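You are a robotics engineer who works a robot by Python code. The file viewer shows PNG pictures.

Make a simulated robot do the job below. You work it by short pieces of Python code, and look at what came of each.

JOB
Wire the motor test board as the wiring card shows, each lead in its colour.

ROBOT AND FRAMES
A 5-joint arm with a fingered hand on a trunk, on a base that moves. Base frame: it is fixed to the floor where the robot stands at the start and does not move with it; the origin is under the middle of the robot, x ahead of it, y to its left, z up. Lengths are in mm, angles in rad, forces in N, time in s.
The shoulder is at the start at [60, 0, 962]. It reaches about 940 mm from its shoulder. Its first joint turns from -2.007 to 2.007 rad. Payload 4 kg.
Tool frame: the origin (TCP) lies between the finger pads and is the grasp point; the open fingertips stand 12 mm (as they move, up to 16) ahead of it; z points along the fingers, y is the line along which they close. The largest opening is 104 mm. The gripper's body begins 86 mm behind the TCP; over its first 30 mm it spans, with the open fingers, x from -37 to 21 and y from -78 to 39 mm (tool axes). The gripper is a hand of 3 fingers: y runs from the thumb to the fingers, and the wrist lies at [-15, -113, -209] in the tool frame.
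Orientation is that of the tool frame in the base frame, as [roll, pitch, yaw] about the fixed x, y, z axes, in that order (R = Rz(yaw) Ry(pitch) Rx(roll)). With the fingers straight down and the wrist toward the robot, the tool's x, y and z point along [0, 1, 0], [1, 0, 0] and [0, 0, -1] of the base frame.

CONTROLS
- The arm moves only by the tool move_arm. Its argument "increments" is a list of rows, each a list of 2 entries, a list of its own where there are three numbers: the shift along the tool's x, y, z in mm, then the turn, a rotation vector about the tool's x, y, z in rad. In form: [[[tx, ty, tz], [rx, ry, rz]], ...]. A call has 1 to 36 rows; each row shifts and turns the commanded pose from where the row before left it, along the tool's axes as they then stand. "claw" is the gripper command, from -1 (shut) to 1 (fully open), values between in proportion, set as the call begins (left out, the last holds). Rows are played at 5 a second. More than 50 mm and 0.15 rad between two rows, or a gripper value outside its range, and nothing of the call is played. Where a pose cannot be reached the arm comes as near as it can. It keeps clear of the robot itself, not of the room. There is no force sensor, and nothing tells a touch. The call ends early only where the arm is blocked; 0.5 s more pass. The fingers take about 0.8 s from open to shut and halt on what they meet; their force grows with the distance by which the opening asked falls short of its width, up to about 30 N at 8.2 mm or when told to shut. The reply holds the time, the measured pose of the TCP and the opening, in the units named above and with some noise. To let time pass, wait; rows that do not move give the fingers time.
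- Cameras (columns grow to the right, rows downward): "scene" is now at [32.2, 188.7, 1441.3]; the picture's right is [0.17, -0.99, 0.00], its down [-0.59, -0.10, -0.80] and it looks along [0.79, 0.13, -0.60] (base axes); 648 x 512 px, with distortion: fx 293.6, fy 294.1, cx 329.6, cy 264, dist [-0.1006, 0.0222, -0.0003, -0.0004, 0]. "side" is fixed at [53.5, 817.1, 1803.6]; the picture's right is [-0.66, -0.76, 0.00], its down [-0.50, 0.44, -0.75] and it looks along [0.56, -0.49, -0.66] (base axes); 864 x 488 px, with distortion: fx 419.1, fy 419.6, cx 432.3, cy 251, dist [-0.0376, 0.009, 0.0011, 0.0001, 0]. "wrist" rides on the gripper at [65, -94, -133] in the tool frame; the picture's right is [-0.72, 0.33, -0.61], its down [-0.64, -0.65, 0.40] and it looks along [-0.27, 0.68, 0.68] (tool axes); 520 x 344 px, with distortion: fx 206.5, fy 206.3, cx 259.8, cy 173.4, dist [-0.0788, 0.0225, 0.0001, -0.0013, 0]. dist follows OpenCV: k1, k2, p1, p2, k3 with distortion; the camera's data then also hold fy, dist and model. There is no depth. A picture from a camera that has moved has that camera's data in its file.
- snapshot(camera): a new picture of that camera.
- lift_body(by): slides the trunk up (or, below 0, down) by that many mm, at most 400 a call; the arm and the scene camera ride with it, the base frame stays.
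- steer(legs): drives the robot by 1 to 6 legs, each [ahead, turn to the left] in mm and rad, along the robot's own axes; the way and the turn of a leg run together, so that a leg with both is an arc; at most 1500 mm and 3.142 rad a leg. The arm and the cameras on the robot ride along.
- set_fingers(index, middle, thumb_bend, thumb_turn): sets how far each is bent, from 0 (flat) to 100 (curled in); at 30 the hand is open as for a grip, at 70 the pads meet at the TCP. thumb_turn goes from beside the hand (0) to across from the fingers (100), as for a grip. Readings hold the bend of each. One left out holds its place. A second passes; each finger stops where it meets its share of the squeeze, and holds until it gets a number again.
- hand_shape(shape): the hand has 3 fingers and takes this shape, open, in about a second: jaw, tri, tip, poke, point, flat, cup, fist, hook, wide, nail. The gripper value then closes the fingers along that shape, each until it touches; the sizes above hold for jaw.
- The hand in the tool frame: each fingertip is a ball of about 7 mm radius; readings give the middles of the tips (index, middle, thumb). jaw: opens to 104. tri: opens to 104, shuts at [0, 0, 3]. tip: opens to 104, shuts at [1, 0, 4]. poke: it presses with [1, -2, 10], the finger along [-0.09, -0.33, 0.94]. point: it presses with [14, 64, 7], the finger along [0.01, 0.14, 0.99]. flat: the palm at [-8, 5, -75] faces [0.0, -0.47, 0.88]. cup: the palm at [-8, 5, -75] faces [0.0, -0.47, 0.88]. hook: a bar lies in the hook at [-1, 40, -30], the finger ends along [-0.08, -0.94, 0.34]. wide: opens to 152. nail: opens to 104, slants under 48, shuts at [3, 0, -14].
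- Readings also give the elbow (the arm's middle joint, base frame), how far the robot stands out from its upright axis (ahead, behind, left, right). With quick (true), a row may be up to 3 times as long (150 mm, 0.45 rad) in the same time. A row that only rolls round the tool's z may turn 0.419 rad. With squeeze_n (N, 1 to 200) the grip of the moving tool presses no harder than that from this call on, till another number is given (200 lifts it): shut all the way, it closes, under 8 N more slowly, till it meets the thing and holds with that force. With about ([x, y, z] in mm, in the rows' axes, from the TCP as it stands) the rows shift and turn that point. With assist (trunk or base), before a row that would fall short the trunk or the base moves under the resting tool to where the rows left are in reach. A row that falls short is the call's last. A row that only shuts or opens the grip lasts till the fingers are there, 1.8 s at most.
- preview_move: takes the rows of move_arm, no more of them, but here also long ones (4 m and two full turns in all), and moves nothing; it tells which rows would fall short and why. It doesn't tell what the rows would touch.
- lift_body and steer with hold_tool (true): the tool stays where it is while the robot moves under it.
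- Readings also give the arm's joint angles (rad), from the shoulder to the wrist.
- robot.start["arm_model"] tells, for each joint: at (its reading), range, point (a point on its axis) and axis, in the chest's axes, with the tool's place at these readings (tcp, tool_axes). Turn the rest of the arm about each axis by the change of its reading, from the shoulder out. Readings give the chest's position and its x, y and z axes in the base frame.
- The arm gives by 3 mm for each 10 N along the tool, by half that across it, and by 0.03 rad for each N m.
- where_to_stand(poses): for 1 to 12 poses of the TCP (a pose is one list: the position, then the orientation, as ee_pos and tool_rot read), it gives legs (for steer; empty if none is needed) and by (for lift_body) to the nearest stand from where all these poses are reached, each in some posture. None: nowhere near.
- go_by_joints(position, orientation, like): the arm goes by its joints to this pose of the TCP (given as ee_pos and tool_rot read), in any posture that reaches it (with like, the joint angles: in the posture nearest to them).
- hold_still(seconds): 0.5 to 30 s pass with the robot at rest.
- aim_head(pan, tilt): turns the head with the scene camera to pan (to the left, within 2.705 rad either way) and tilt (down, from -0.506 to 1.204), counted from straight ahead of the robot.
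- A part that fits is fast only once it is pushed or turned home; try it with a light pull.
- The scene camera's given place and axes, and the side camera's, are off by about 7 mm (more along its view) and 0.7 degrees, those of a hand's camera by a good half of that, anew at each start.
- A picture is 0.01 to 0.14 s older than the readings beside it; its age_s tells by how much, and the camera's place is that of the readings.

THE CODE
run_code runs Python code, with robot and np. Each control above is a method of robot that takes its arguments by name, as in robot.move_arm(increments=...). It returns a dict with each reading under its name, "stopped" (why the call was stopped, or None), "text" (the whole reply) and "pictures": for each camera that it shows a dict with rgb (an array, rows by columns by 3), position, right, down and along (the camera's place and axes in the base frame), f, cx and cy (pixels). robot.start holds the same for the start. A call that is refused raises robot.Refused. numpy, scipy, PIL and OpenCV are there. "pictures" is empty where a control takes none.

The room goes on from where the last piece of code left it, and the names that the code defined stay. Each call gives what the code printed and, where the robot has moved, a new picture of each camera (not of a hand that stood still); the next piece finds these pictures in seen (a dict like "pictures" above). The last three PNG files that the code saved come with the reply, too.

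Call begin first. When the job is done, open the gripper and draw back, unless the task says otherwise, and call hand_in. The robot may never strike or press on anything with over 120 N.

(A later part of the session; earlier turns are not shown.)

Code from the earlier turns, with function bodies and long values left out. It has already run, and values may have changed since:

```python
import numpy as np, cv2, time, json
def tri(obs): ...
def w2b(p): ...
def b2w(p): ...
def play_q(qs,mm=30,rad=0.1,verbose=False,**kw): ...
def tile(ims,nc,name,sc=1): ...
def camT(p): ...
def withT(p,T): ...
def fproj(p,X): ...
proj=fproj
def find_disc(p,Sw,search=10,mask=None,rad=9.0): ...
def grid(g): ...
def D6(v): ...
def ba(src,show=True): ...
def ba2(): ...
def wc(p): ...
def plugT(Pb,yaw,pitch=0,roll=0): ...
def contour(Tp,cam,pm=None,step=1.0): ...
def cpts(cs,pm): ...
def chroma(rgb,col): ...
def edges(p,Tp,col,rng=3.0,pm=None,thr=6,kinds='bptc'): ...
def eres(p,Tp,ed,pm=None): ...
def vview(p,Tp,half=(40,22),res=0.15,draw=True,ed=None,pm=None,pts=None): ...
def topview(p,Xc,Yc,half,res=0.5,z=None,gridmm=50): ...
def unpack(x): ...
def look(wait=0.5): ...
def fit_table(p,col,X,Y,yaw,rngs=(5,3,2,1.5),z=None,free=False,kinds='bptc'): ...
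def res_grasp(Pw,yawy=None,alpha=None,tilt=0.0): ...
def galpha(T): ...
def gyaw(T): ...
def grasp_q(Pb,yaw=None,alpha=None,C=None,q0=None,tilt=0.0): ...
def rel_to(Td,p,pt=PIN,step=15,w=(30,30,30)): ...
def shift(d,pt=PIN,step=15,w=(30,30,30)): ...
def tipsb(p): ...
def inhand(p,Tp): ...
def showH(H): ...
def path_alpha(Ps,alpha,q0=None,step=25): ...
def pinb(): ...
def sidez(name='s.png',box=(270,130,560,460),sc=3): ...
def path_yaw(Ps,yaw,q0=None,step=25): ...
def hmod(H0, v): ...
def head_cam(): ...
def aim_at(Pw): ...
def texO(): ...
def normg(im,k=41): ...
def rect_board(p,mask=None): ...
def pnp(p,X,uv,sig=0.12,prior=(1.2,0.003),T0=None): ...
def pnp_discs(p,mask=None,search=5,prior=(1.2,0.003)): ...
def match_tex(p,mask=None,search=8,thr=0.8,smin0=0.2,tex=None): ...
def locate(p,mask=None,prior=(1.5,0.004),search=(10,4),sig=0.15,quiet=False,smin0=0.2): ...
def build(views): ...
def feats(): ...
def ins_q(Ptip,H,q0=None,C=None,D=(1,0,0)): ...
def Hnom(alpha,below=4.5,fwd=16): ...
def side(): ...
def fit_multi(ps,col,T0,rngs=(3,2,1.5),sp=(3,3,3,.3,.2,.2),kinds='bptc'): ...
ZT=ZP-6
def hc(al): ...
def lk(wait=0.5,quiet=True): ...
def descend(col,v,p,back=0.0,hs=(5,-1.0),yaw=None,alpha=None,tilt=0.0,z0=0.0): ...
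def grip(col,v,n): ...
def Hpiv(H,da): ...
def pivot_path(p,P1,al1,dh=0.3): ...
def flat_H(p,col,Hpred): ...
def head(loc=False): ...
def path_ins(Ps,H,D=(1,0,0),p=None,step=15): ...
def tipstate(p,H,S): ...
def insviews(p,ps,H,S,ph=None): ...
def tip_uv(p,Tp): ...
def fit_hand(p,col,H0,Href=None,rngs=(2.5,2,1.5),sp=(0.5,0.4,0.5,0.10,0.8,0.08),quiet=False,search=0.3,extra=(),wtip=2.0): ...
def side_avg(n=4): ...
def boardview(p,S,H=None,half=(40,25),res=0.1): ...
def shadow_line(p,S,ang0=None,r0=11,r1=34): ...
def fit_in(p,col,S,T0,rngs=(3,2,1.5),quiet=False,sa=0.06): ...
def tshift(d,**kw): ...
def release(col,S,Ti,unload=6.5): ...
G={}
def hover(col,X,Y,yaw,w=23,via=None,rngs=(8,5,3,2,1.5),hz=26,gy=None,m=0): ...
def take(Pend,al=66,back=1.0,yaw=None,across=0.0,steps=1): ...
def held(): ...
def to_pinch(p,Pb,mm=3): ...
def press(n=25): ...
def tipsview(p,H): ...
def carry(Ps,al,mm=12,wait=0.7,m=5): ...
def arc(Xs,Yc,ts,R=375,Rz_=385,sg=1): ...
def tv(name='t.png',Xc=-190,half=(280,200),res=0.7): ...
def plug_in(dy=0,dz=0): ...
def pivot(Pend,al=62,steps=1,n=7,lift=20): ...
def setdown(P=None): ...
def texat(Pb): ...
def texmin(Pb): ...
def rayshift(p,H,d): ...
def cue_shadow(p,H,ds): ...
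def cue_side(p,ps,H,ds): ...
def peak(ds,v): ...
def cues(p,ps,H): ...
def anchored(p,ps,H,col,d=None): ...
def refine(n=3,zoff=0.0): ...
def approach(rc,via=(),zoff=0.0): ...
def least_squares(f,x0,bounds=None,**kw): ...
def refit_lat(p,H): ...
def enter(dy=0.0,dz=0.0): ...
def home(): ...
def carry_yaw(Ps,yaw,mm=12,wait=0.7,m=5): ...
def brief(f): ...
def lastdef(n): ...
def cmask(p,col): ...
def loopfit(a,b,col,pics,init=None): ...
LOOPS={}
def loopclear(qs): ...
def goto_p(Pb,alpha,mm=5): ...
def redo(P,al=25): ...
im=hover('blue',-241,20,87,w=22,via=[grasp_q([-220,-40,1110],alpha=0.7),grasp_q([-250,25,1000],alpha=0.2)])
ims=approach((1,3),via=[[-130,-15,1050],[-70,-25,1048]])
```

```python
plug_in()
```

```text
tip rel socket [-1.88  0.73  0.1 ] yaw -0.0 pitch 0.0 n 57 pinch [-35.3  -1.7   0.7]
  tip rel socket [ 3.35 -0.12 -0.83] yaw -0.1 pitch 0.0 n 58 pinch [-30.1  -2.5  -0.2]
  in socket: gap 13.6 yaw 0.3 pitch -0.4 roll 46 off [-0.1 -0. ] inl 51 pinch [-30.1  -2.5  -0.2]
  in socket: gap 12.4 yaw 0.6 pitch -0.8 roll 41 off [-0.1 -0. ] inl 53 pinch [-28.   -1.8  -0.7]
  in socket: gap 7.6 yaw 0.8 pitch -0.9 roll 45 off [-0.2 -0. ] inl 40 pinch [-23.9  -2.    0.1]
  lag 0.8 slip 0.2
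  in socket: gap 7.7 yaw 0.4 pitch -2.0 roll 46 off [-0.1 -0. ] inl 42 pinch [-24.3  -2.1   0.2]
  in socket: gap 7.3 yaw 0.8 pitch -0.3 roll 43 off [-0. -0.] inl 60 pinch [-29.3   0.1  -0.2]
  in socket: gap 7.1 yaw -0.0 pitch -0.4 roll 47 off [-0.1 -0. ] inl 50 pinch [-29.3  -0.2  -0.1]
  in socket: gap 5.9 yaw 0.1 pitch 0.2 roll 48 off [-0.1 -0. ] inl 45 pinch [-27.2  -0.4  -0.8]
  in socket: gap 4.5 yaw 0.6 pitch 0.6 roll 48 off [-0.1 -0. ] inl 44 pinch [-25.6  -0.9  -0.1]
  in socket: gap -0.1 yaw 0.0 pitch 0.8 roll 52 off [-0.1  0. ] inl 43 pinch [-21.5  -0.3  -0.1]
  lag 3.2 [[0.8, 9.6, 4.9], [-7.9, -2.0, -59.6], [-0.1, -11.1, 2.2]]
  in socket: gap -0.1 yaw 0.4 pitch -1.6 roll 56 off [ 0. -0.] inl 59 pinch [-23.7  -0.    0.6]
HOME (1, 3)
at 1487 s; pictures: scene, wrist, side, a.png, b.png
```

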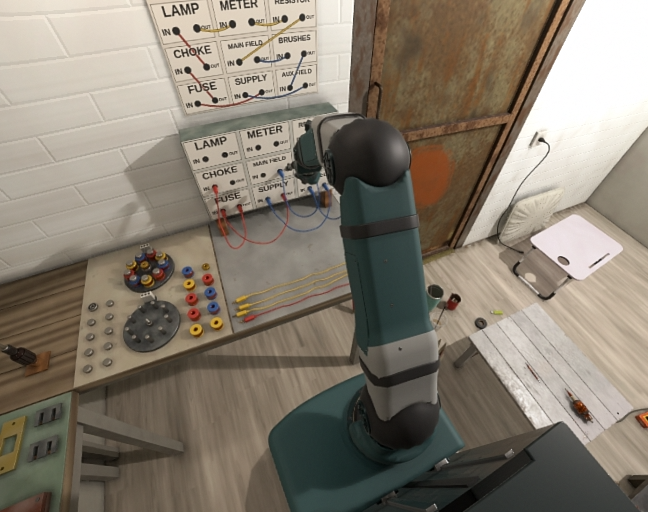

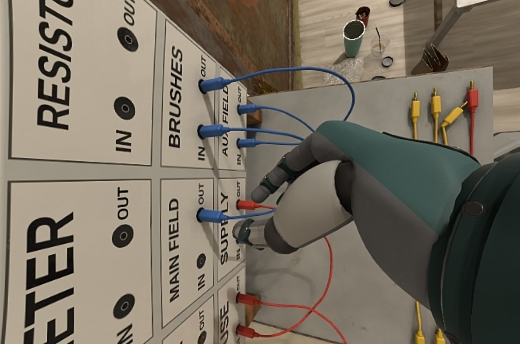

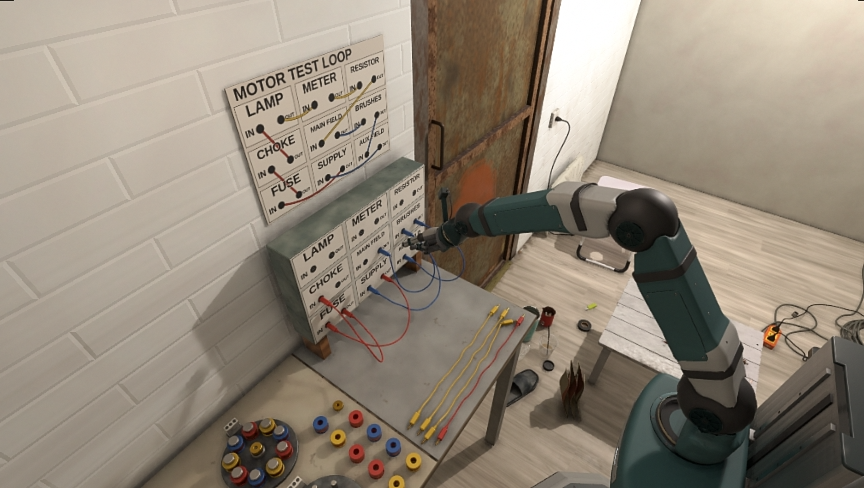

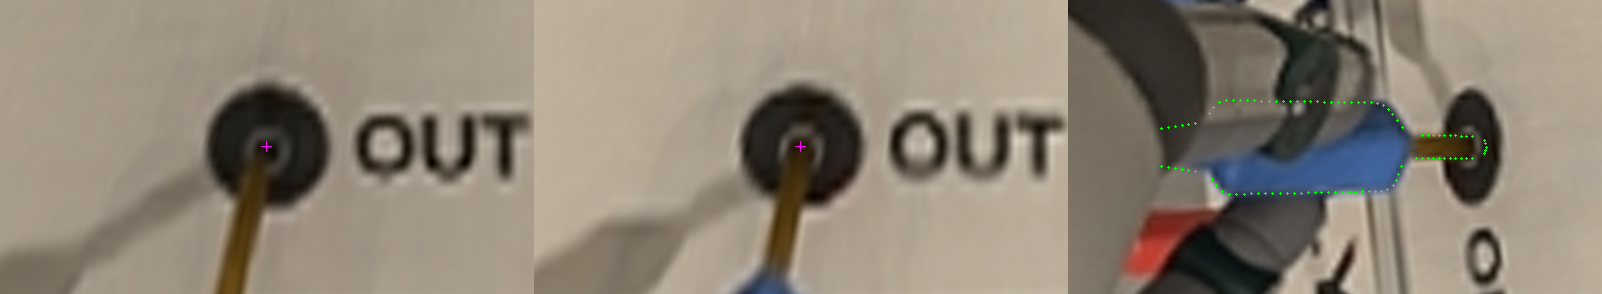

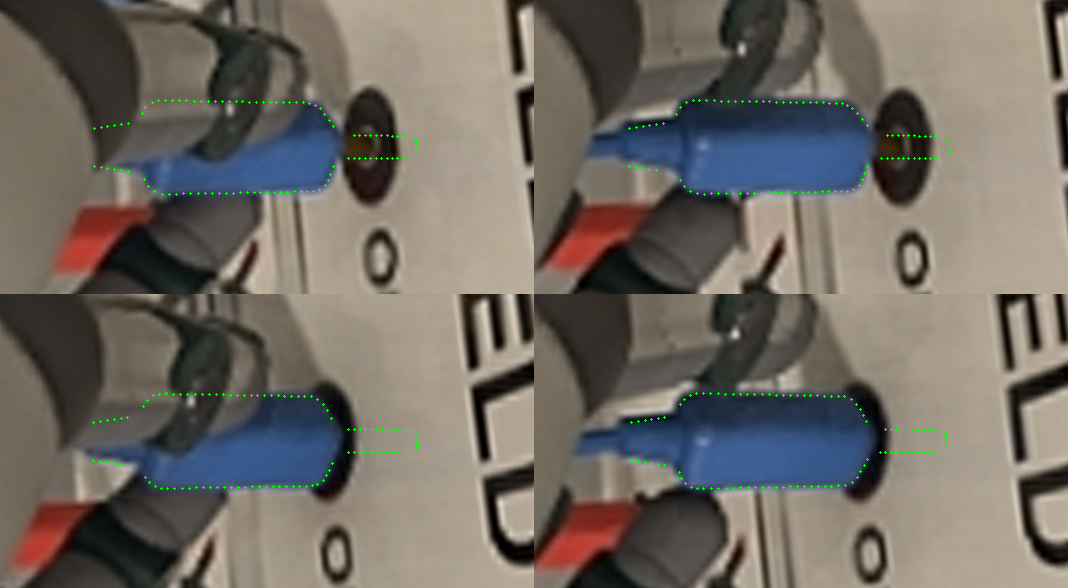

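```python
play_q(shift([-20,0,40]))
im=hover('yellow',-298,213,92,w=21,via=[grasp_q([-240,60,1110],alpha=0.7),grasp_q([-290,200,1000],alpha=0.3)])
ims=[im[:294,:534]]+take(None,back=0.5); ims+=pivot((-243,205)); tile(ims,3,'a.png')
```

```text
alpha 13 {'board': (105.5, 'idx'), 'wall': (190.5, 'idx'), 'table': (27.8, 'idx'), 'spools': (56.5, 'idx'), 'feet': (257.9, 'mmcp')}
plug at [-297.2  214.4] yaw [98.1  0.   0. ] inl 66 / 107 med 0.08
plug at [-296.8  214.5] yaw [98.9  0.   0. ] inl 73 / 106 med 0.08
  n 27 pinch along -0.9 across 2.1 height 13.2 alpha 8.1 skew -0.8
plug at [-296.7  214.5] yaw [99.  0.  0.] inl 73 / 105 med 0.07
  n 25 pinch along -0.9 across -0.7 height 9.7 alpha 7.6 skew -0.2
  tips [1.3, 10.3, 4.0] [-0.7, -12.2, 3.2]
plug at [-295.1  215. ] yaw [102.3   0.    0. ] inl 69 / 105 med 0.06
  in hand: centre [1.5 1.2 6.8] tip [32.4 -0.7 10.9] alpha 7.6 skew -3.5 roll -0.1
plug at [-238.6  210.4] yaw [55.1  0.   0. ] inl 54 / 84 med 0.13
  in hand: centre [1.2 1.2 9.8] tip [15.9  1.3 37.4] alpha 61.9 skew 0.1 roll -0.2
  n 8 height 8.5
  tips in plug frame: index [-19.7  -5.1   3.3] thumb [-21.2  12.    3.4] dist 17.2 bend [70.0, 97.0, 68.0, 100.0]
  fit 60/87  in hand: centre [0.8 0.9 8.7] tip [17.7 -0.8 35. ] alpha 57.2 skew -3.0 roll 1.7
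  tips in plug frame: index [-19.9  -6.5   4.9] thumb [-18.9  10.4   3.7] dist 16.9 bend [70.0, 100.0, 68.0, 100.0]
  fit 64/89  in hand: centre [0.4 0.7 8.6] tip [16.8 -1.5 35.2] alpha 58.2 skew -3.9 roll 2.9
  tips in plug frame: index [-19.5  -5.3   4.1] thumb [-19.3  10.8   1.9] dist 16.2 bend [70.0, 97.0, 69.0, 100.0]
grip ok False
at 1516 s; pictures: scene, wrist, side, a.png
```

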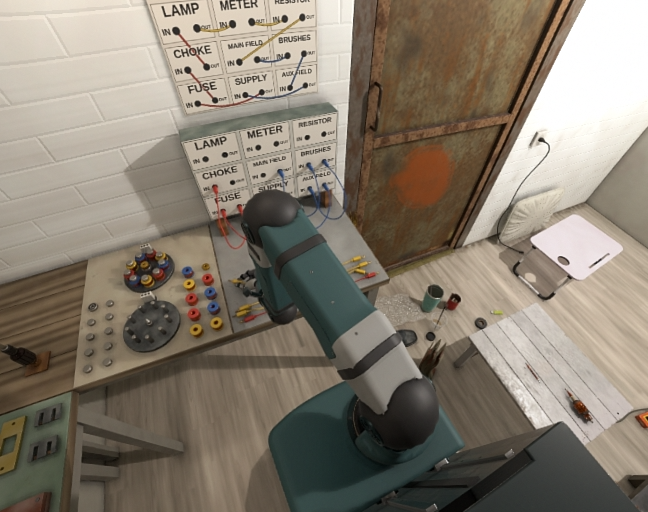

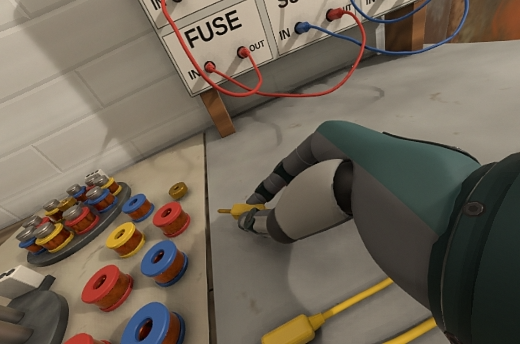

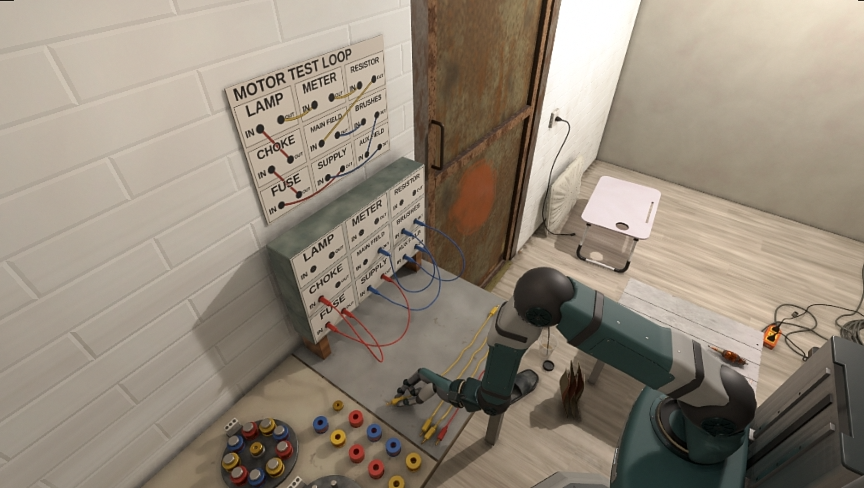

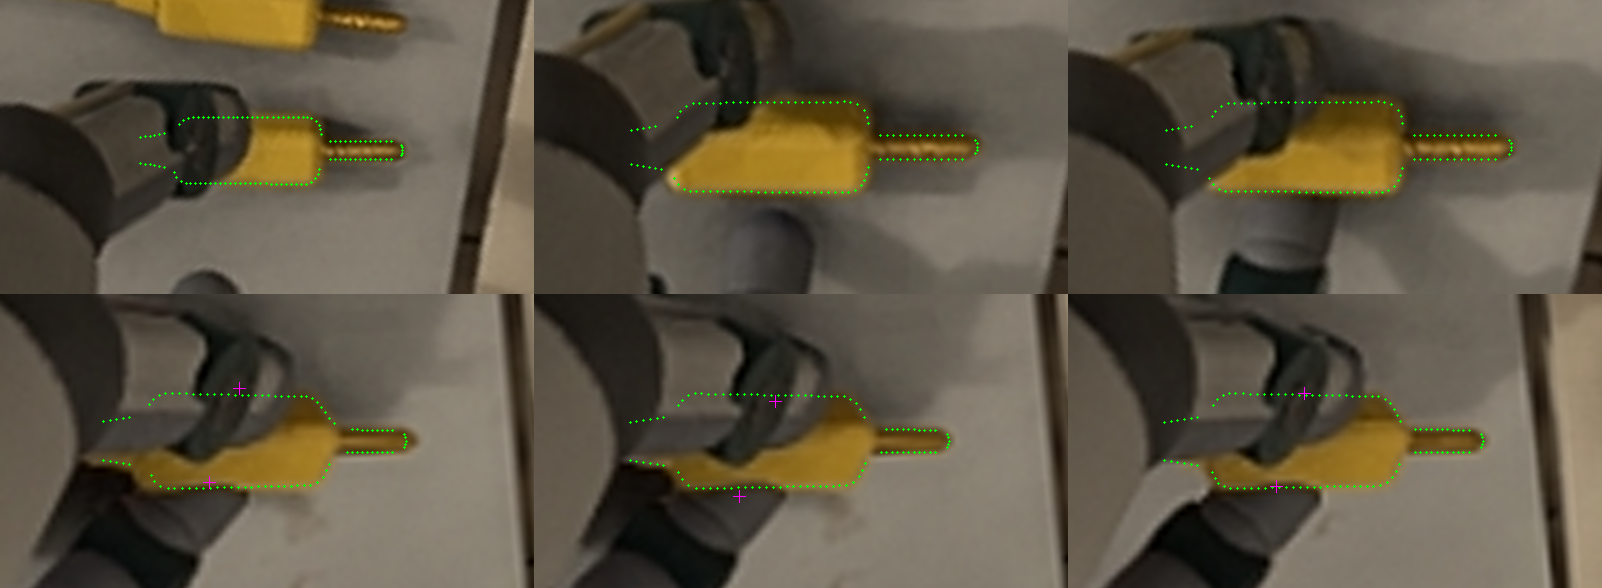

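```python
ims=[redo((-252,195),24)]
ims+=take(None,back=0.5);ims+=pivot((-238,205)); tile(ims,3,'a.png')
```

```text
plug at [-252.5  197.1] yaw [78.8  0.   0. ] inl 73 / 108 med 0.07
plug at [-252.8  198. ] yaw [78.6  0.   0. ] inl 76 / 109 med 0.07
  n 8 pinch along -0.9 across 1.1 height 16.0 alpha 21.7 skew 0.1
plug at [-251.6  196.8] yaw [78.9  0.   0. ] inl 74 / 109 med 0.07
  n 0 pinch along -0.1 across -0.6 height 10.4 alpha 21.7 skew -0.1
  tips [1.0, 7.9, 4.3] [1.2, -14.8, 2.6]
plug at [-253.   198.6] yaw [69.9  0.   0. ] inl 10 / 109 med 0.58
  in hand: centre [-0.5 -0.1  7.6] tip [28.3  4.7 19.1] alpha 21.7 skew 8.8 roll -0.0
plug at [-240.3  206.3] yaw [55.1  0.   0. ] inl 56 / 84 med 0.05
  in hand: centre [-0.1 -3.7  4.6] tip [14.5 -3.8 32.3] alpha 62.2 skew -0.2 roll 0.2
  n 0 height 7.2
  tips in plug frame: index [-14.8 -11.6   1.1] thumb [-14.3  11.1   1.9] dist 22.7 bend [67.0, 98.0, 67.0, 100.0]
  fit 56/84  in hand: centre [ 0.6 -3.6  4.2] tip [15.2 -3.8 31.9] alpha 62.2 skew -0.4 roll 2.1
  tips in plug frame: index [-14.3 -11.    1. ] thumb [-15.4  11.2   1.7] dist 22.2 bend [68.0, 100.0, 66.0, 100.0]
  fit 60/85  in hand: centre [ 0.  -3.5  3.9] tip [16.3 -3.9 30.6] alpha 58.8 skew -0.8 roll 1.2
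  tips in plug frame: index [-14.2 -12.1   1. ] thumb [-15.4  10.1   1.3] dist 22.3 bend [67.0, 97.0, 66.0, 100.0]
grip ok True
at 1540 s; pictures: scene, wrist, side, a.png
```

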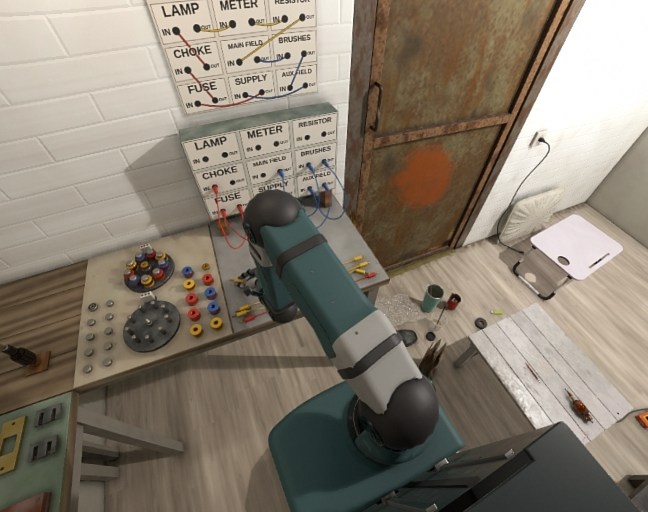

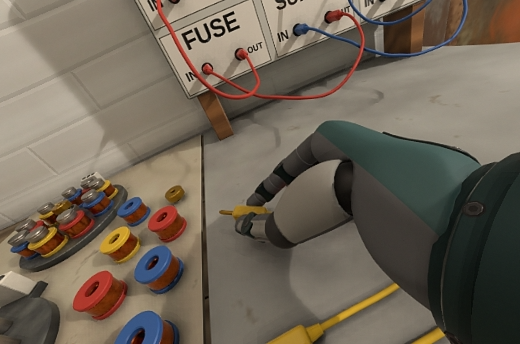

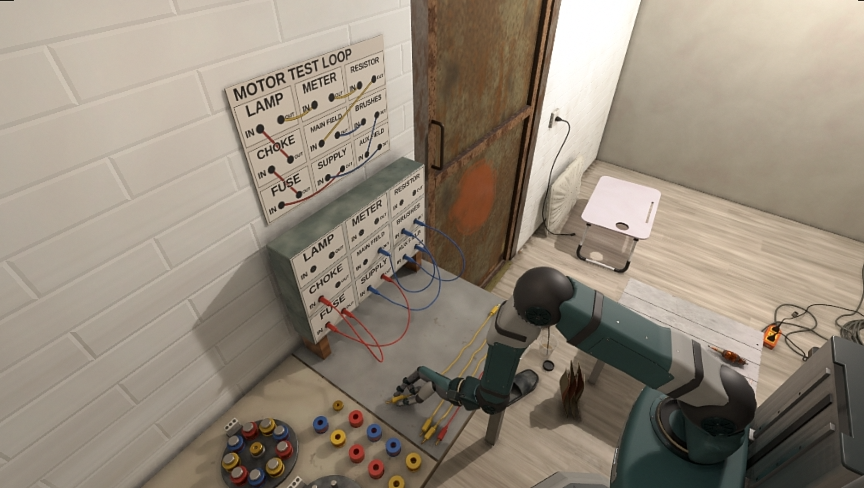

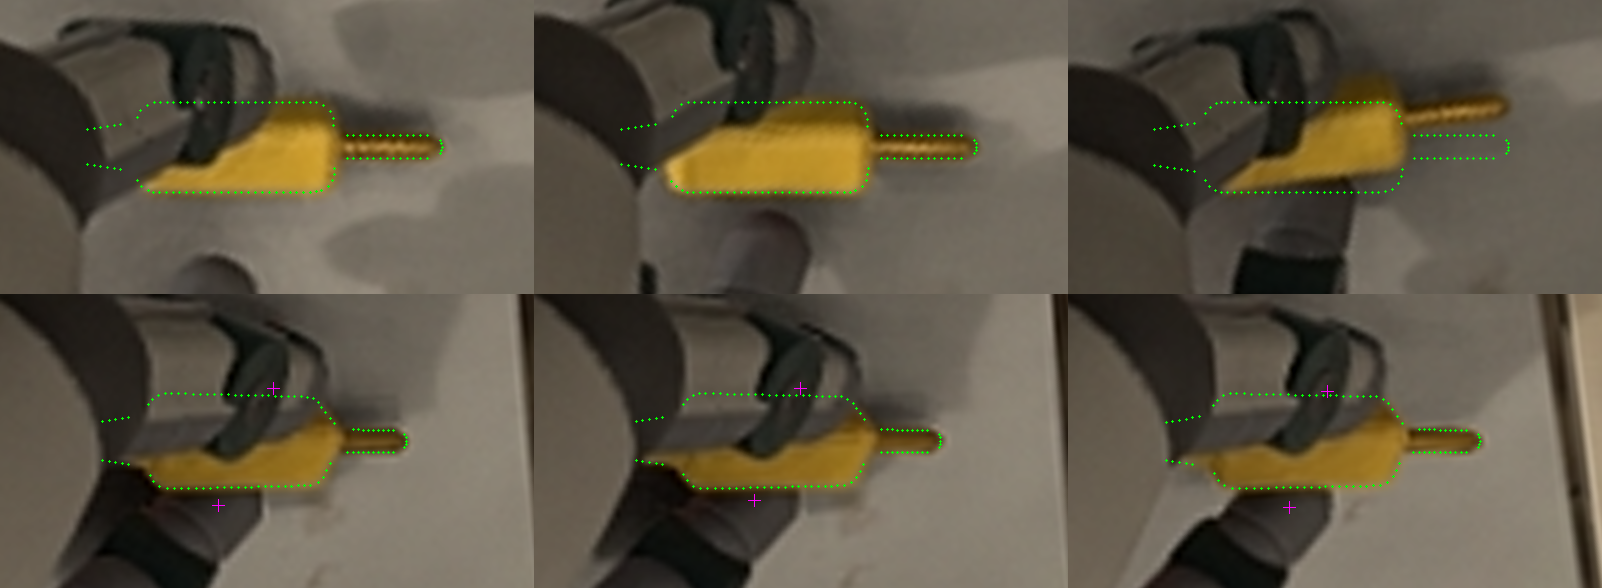

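```python
r=carry(arc((-243,-238),-180,[12,25,38],R=376),72)
r=carry(arc((-230,-215),-180,[50,62,75],R=368)+[[-210,-100,ZT+455]],88,wait=1.0)
ph=head();ps=side_avg(3)
LOOPS[((1,4),(1,3))]=loopfit((1,4),(1,3),'blue',[ph,ps])
r=carry([[-200,60,1278],[-160,65,1275]],90,mm=8,wait=4)
sidez('s.png')
for k,L in LOOPS.items():
    print(k,[ (Y,L[np.abs(L[:,1]-Y)<9][:,[0,2]].round(0).tolist()[:4]) for Y in (-40,-20,0,20,40) if (np.abs(L[:,1]-Y)<9).any()])
```

```text
fit 56/84  in hand: centre [ 0.3 -3.4  4. ] tip [16.5 -3.  30.8] alpha 58.9 skew 0.7 roll 2.2
  at [-236.  118. 1058.] tips dist 22.3
  fit 63/88  in hand: centre [ 0.2 -3.5  4. ] tip [18.3 -3.8 29.5] alpha 54.6 skew -0.6 roll 1.3
  at [-210. -100. 1281.] tips dist 22.3
(1, 4) (1, 3) cost 46 minX [-124.  -99.  938.] minZ [-106.  -62.  922.]
  fit 63/88  in hand: centre [ 0.3 -3.5  3.9] tip [18.9 -3.7 29.2] alpha 53.7 skew -0.4 roll 2.3
  at [-159.   68. 1277.] tips dist 22.3
((2, 5), (2, 2)) [(-40, [[-137.0, 883.0], [-135.0, 884.0], [-132.0, 886.0]]), (-20, [[-126.0, 889.0], [-123.0, 892.0], [-119.0, 895.0]]), (0, [[-110.0, 903.0], [-105.0, 907.0], [-100.0, 912.0]]), (20, [[-88.0, 922.0], [-82.0, 927.0], [-76.0, 931.0], [-69.0, 935.0]])]
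((2, 3), (2, 0)) [(-20, [[-42.0, 946.0], [-49.0, 945.0], [-56.0, 943.0], [-62.0, 941.0]]), (0, [[-104.0, 920.0], [-110.0, 917.0], [-114.0, 914.0], [-119.0, 910.0]]), (20, [[-128.0, 905.0], [-131.0, 902.0], [-135.0, 899.0], [-138.0, 897.0]]), (40, [[-140.0, 895.0], [-143.0, 893.0], [-145.0, 891.0]])]
((2, 1), (1, 0)) []
((2, 4), (1, 5)) []
((1, 4), (1, 3)) [(-40, [[-91.0, 926.0], [-85.0, 929.0], [-80.0, 932.0], [-76.0, 937.0]]), (-20, [[-67.0, 948.0], [-64.0, 955.0], [-62.0, 962.0], [-61.0, 970.0]])]
at 1570 s; pictures: scene, wrist, side, s.png
```

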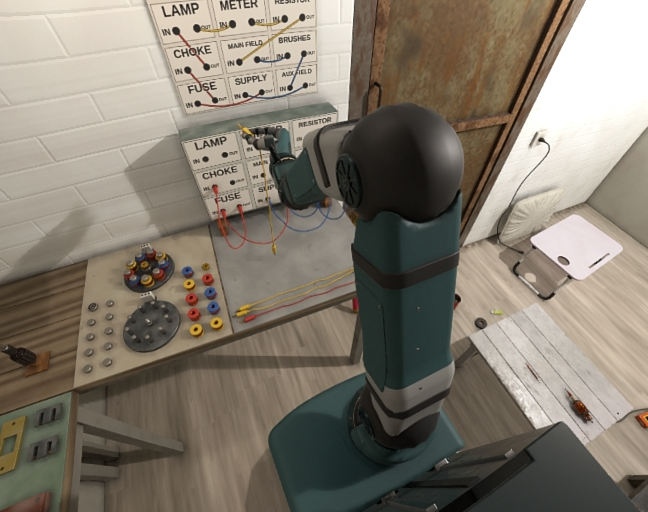

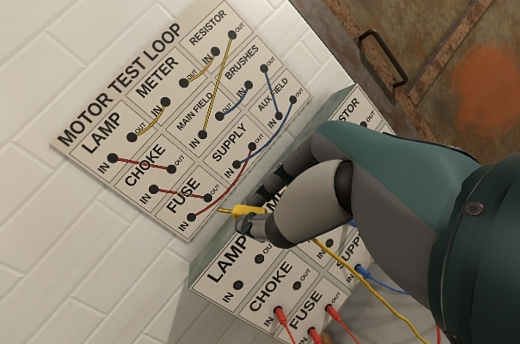

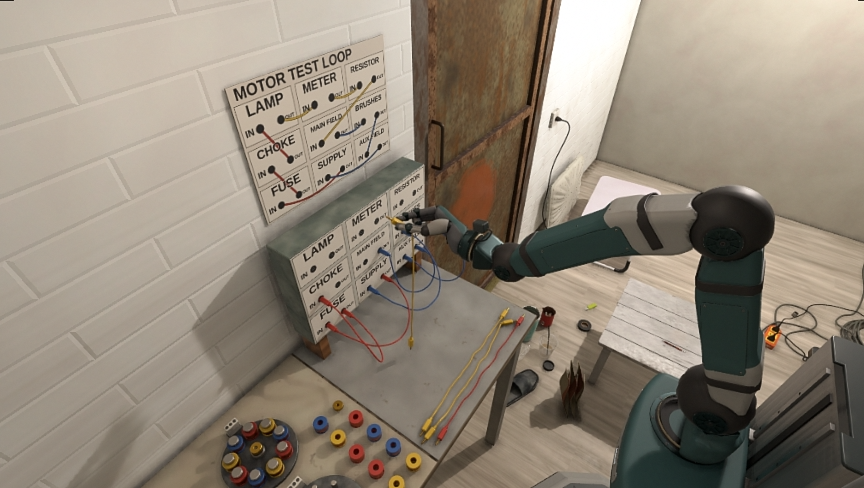

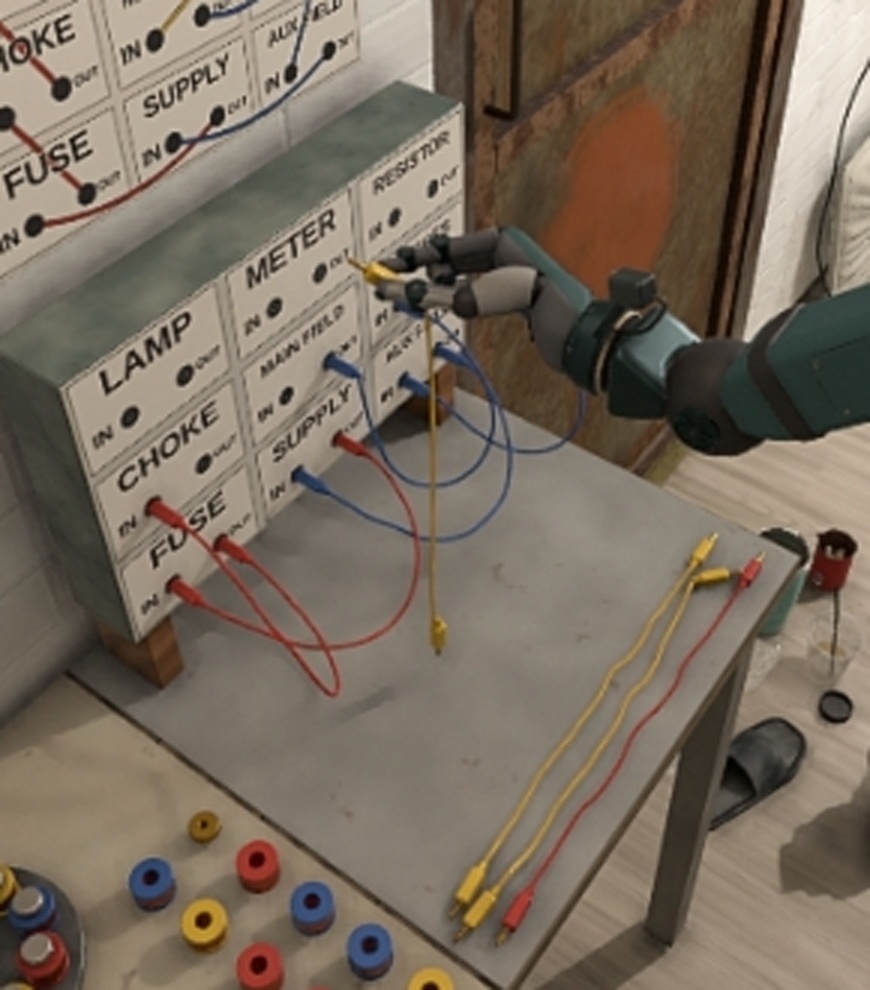

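```python
def hangtip(n=4):
    out=[]
    for i in range(n):
        ph=head();ps=side();P=pinb()+[-33,-20,-395];o=[]
        for p in (ph,ps):
            m=cmask(p,G['col']);u=proj(p,b2w(P))[0];ys,xs=np.nonzero(m)
            k=(abs(xs-u[0])<14)&(abs(ys-u[1])<16)
            m2=cv2.erode(m.astype(np.uint8),np.ones((3,3),np.uint8));ys,xs=np.nonzero(m2);k=(abs(xs-u[0])<14)&(abs(ys-u[1])<16)
            if k.sum(): o.append((p,(xs[k].mean(),ys[k].mean())))
        if len(o)==2: X,e=tri(o);out.append(w2b(X))
        robot.hold_still(seconds=0.5)
    return np.array(out)
o=hangtip(5);print(o.round(0),o.mean(0).round(0),pinb().round(0))
```

```text
[[-183.   50.  885.]
 [-184.   51.  886.]
 [-184.   49.  885.]
 [-183.   48.  880.]
 [-184.   48.  879.]] [-184.   49.  883.] [-159.   68. 1277.]
at 1579 s; pictures: scene, wrist, side
```

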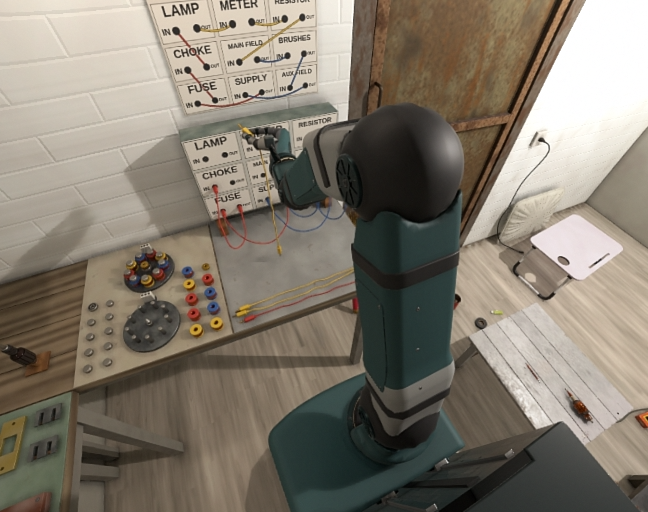

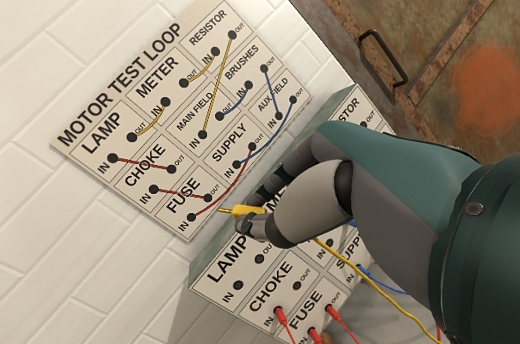

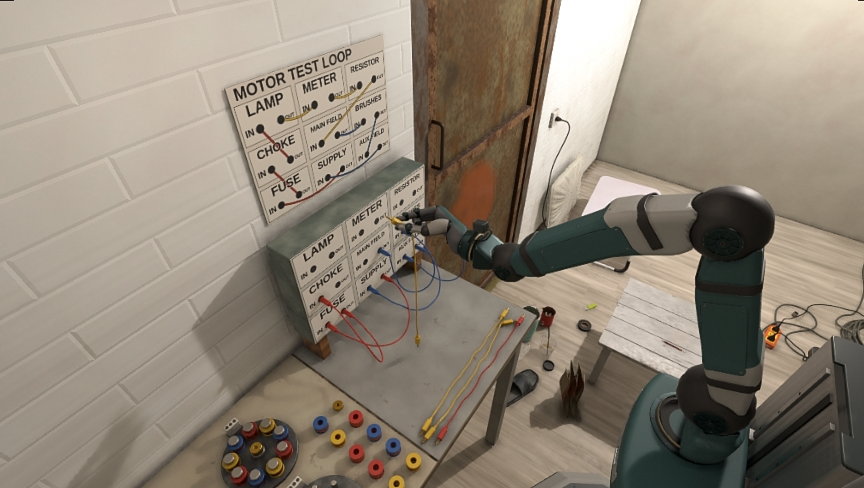

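```python
r=carry([[-155,58,1262],[-155,52,1245],[-154,25,1228],[-152,-20,1205],[-150,-60,1172]],84,mm=6)
tv('t.png',Xc=-170,half=(150,100),res=0.35)
```

```text
fit 63/88  in hand: centre [ 0.3 -3.5  4. ] tip [18.3 -3.8 29.6] alpha 55.0 skew -0.4 roll 2.0
  at [-148.  -58. 1170.] tips dist 22.3
at 1587 s; pictures: scene, wrist, side, t.png
```

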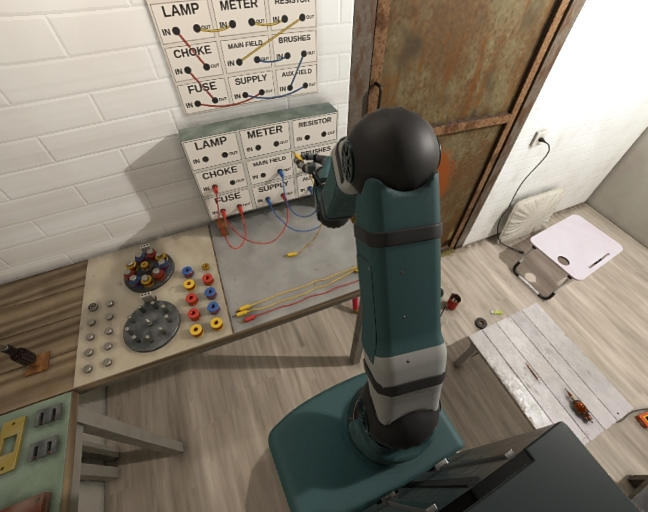

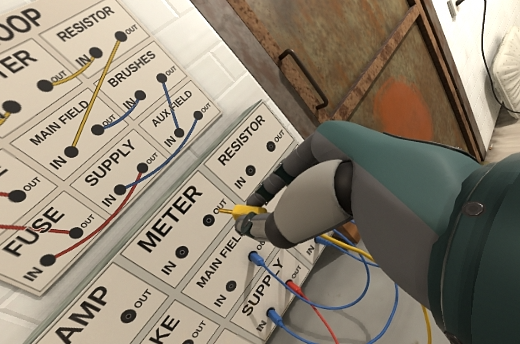

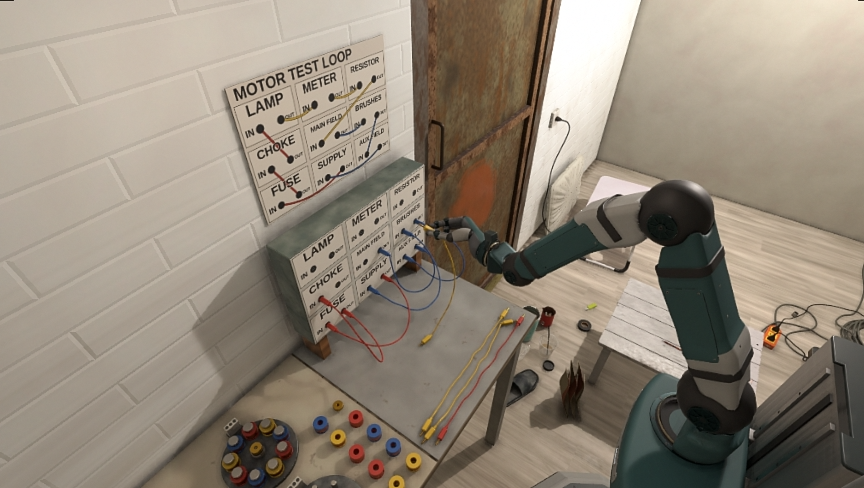

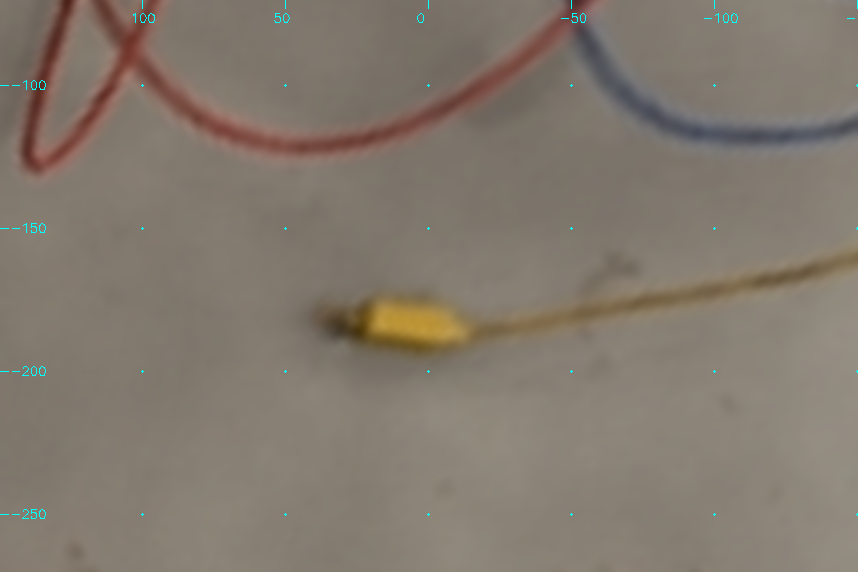

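```python
ims=approach((0,3),via=[[-90,-35,1150]])
tile(ims,3,'c.png'); tv('t.png',Xc=-170,half=(150,100),res=0.35);sidez()
```

```text
{'board': (48.6, 'idx'), 'wall': (133.6, 'idx'), 'table': (292.9, 'mpip'), 'spools': (409.5, 'idx'), 'feet': (256.0, 'pip')} [0.137 0.604 1.403 0.424 2.16 ]
  fit 64/89  in hand: centre [ 0.3 -3.5  3.9] tip [18.8 -4.1 29.2] alpha 53.8 skew -1.1 roll 1.9
  tip rel socket [-25.82  -2.14  -0.57] yaw -0.3 pitch 0.9 n 58 pinch [-57.4  -4.8  -3.3]
  fit 63/88  in hand: centre [ 0.3 -3.5  4. ] tip [18.3 -3.6 29.7] alpha 54.9 skew -0.0 roll 1.6
  tip rel socket [-6.31  0.86 -0.59] yaw -0.1 pitch -1.1 n 52 pinch [-38.   -1.9  -2.2]
  cues toward camera: shadow -1.6 (0.20)  side chroma -0.4 (20)  side blue -0.4 (55)
  fit 62/88  in hand: centre [ 0.2 -3.1  4.9] tip [18.  -3.  30.6] alpha 55.3 skew 0.2 roll 1.5
  tip rel socket [-5.7   1.07 -1.56] yaw 0.1 pitch -1.5 n 52 pinch [-38.   -1.9  -2.2]
  fit 62/88  in hand: centre [ 0.1 -3.   4.8] tip [18.2 -3.1 30.3] alpha 54.7 skew -0.2 roll 1.7
  cues toward camera: shadow -0.6 (0.21)  side chroma 0.4 (20)  side blue 0.4 (62)
  fit 61/87  in hand: centre [-0.  -2.8  5.1] tip [18.2 -3.  30.5] alpha 54.5 skew -0.3 roll 2.1
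  tip rel socket [-5.95  0.22 -0.08] yaw -0.0 pitch 0.6 n 46 pinch [-38.2  -2.7  -1.6]
at 1597 s; pictures: scene, wrist, side, t.png, s.png
```

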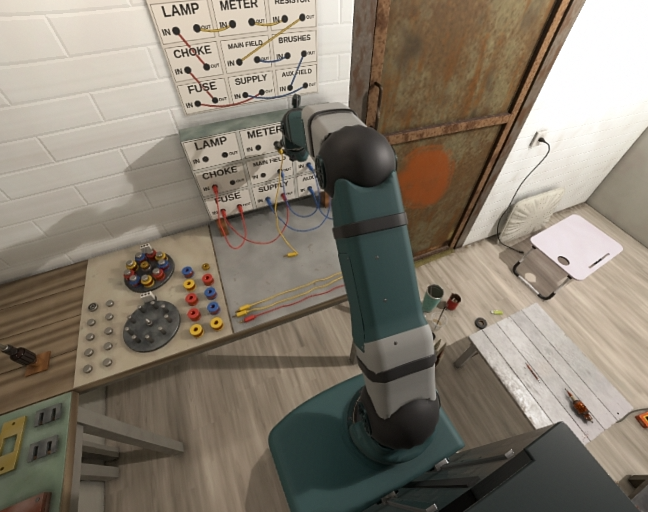

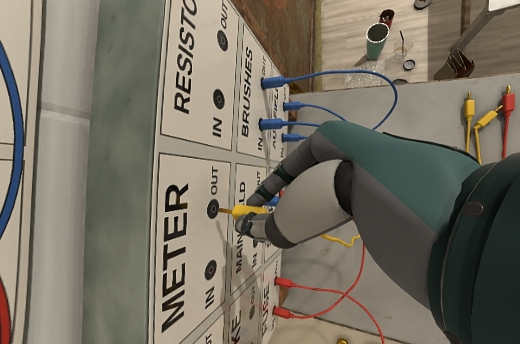

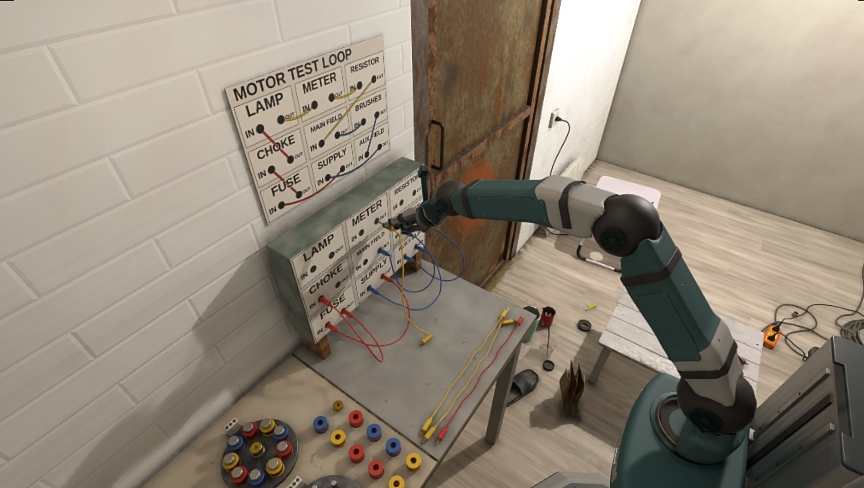

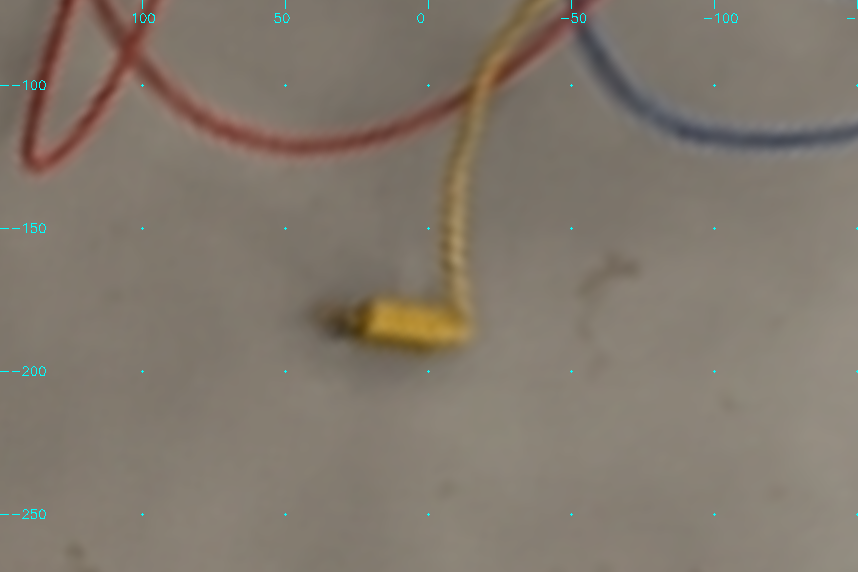

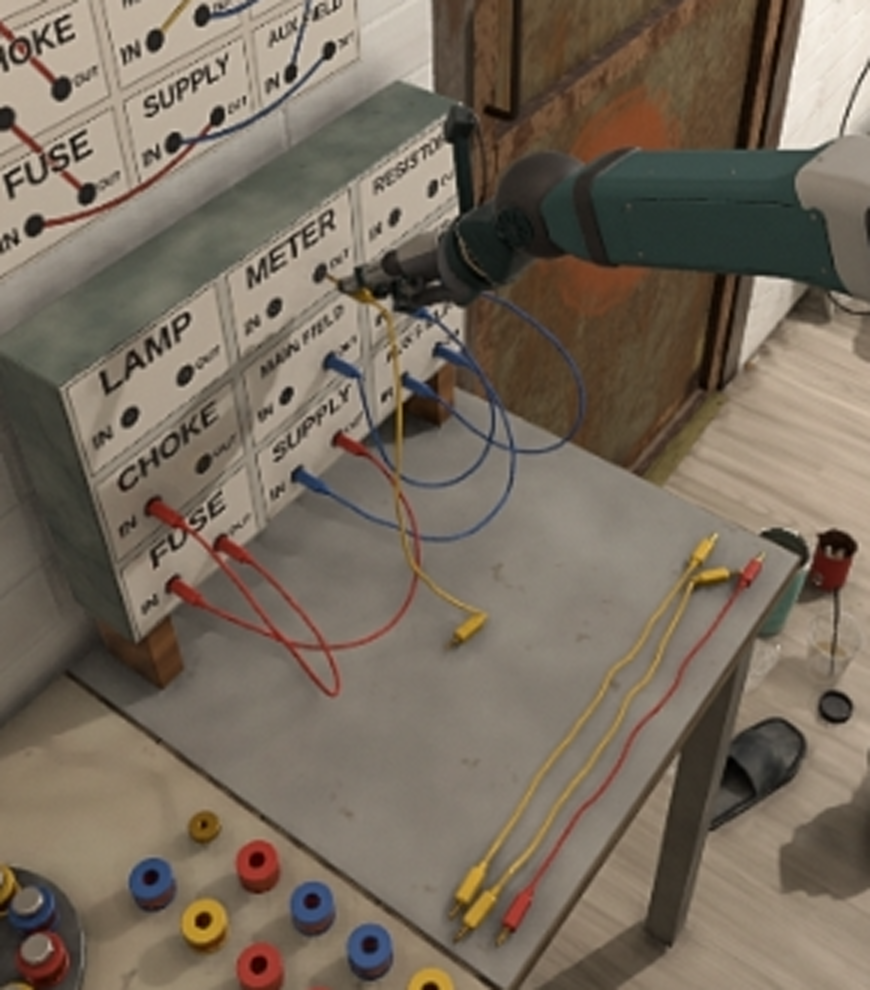

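```python
plug_in(); sidez()
```

```text
tip rel socket [-2.04  0.22 -0.56] yaw 0.1 pitch 0.1 n 52 pinch [-34.3  -2.8  -1.7]
  tip rel socket [ 3.64 -0.48  0.12] yaw 0.1 pitch 0.1 n 48 pinch [-28.6  -3.5  -1.1]
  in socket: gap 12.9 yaw 0.8 pitch 1.4 roll 53 off [-0.  0.] inl 52 pinch [-28.6  -3.5  -1.1]
  in socket: gap 10.2 yaw 1.9 pitch 2.1 roll 54 off [-0.2 -0. ] inl 46 pinch [-26.1  -3.6  -0.3]
  in socket: gap 6.8 yaw 1.9 pitch 1.3 roll 52 off [-0.2 -0. ] inl 39 pinch [-22.6  -3.5  -0.2]
  lag 1.0 slip -0.1
  in socket: gap 6.8 yaw 0.1 pitch 0.6 roll 52 off [-0.1 -0. ] inl 43 pinch [-22.1  -2.5  -0.3]
  in socket: gap 7.2 yaw 0.7 pitch -1.5 roll 53 off [-0.1  0. ] inl 56 pinch [-29.2  -0.7  -1. ]
  in socket: gap 7.5 yaw 3.1 pitch -1.3 roll 51 off [-0.2  0. ] inl 47 pinch [-28.9  -0.7  -1.1]
  in socket: gap 6.8 yaw 3.2 pitch -1.4 roll 51 off [-0.2 -0. ] inl 44 pinch [-27.2  -0.9  -0.6]
  in socket: gap 4.9 yaw 2.8 pitch -1.8 roll 50 off [-0.2  0. ] inl 42 pinch [-25.3  -0.6  -0.1]
  in socket: gap 1.3 yaw 2.7 pitch -1.2 roll 51 off [-0.2  0. ] inl 41 pinch [-22.3  -0.4  -0.2]
  in socket: gap 0.1 yaw 2.5 pitch -0.3 roll 52 off [-0.3  0. ] inl 44 pinch [-20.7  -0.6  -0.1]
  lag 5.8 [[0.4, 9.5, 3.9], [-9.6, -3.1, -60.0], [-0.4, -10.1, 2.8]]
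  in socket: gap 0.4 yaw 0.4 pitch -1.3 roll 53 off [-0.1  0. ] inl 59 pinch [-23.7  -0.   -0.2]
HOME (0, 3)
at 1623 s; pictures: scene, wrist, side, a.png, b.png, s.png
```

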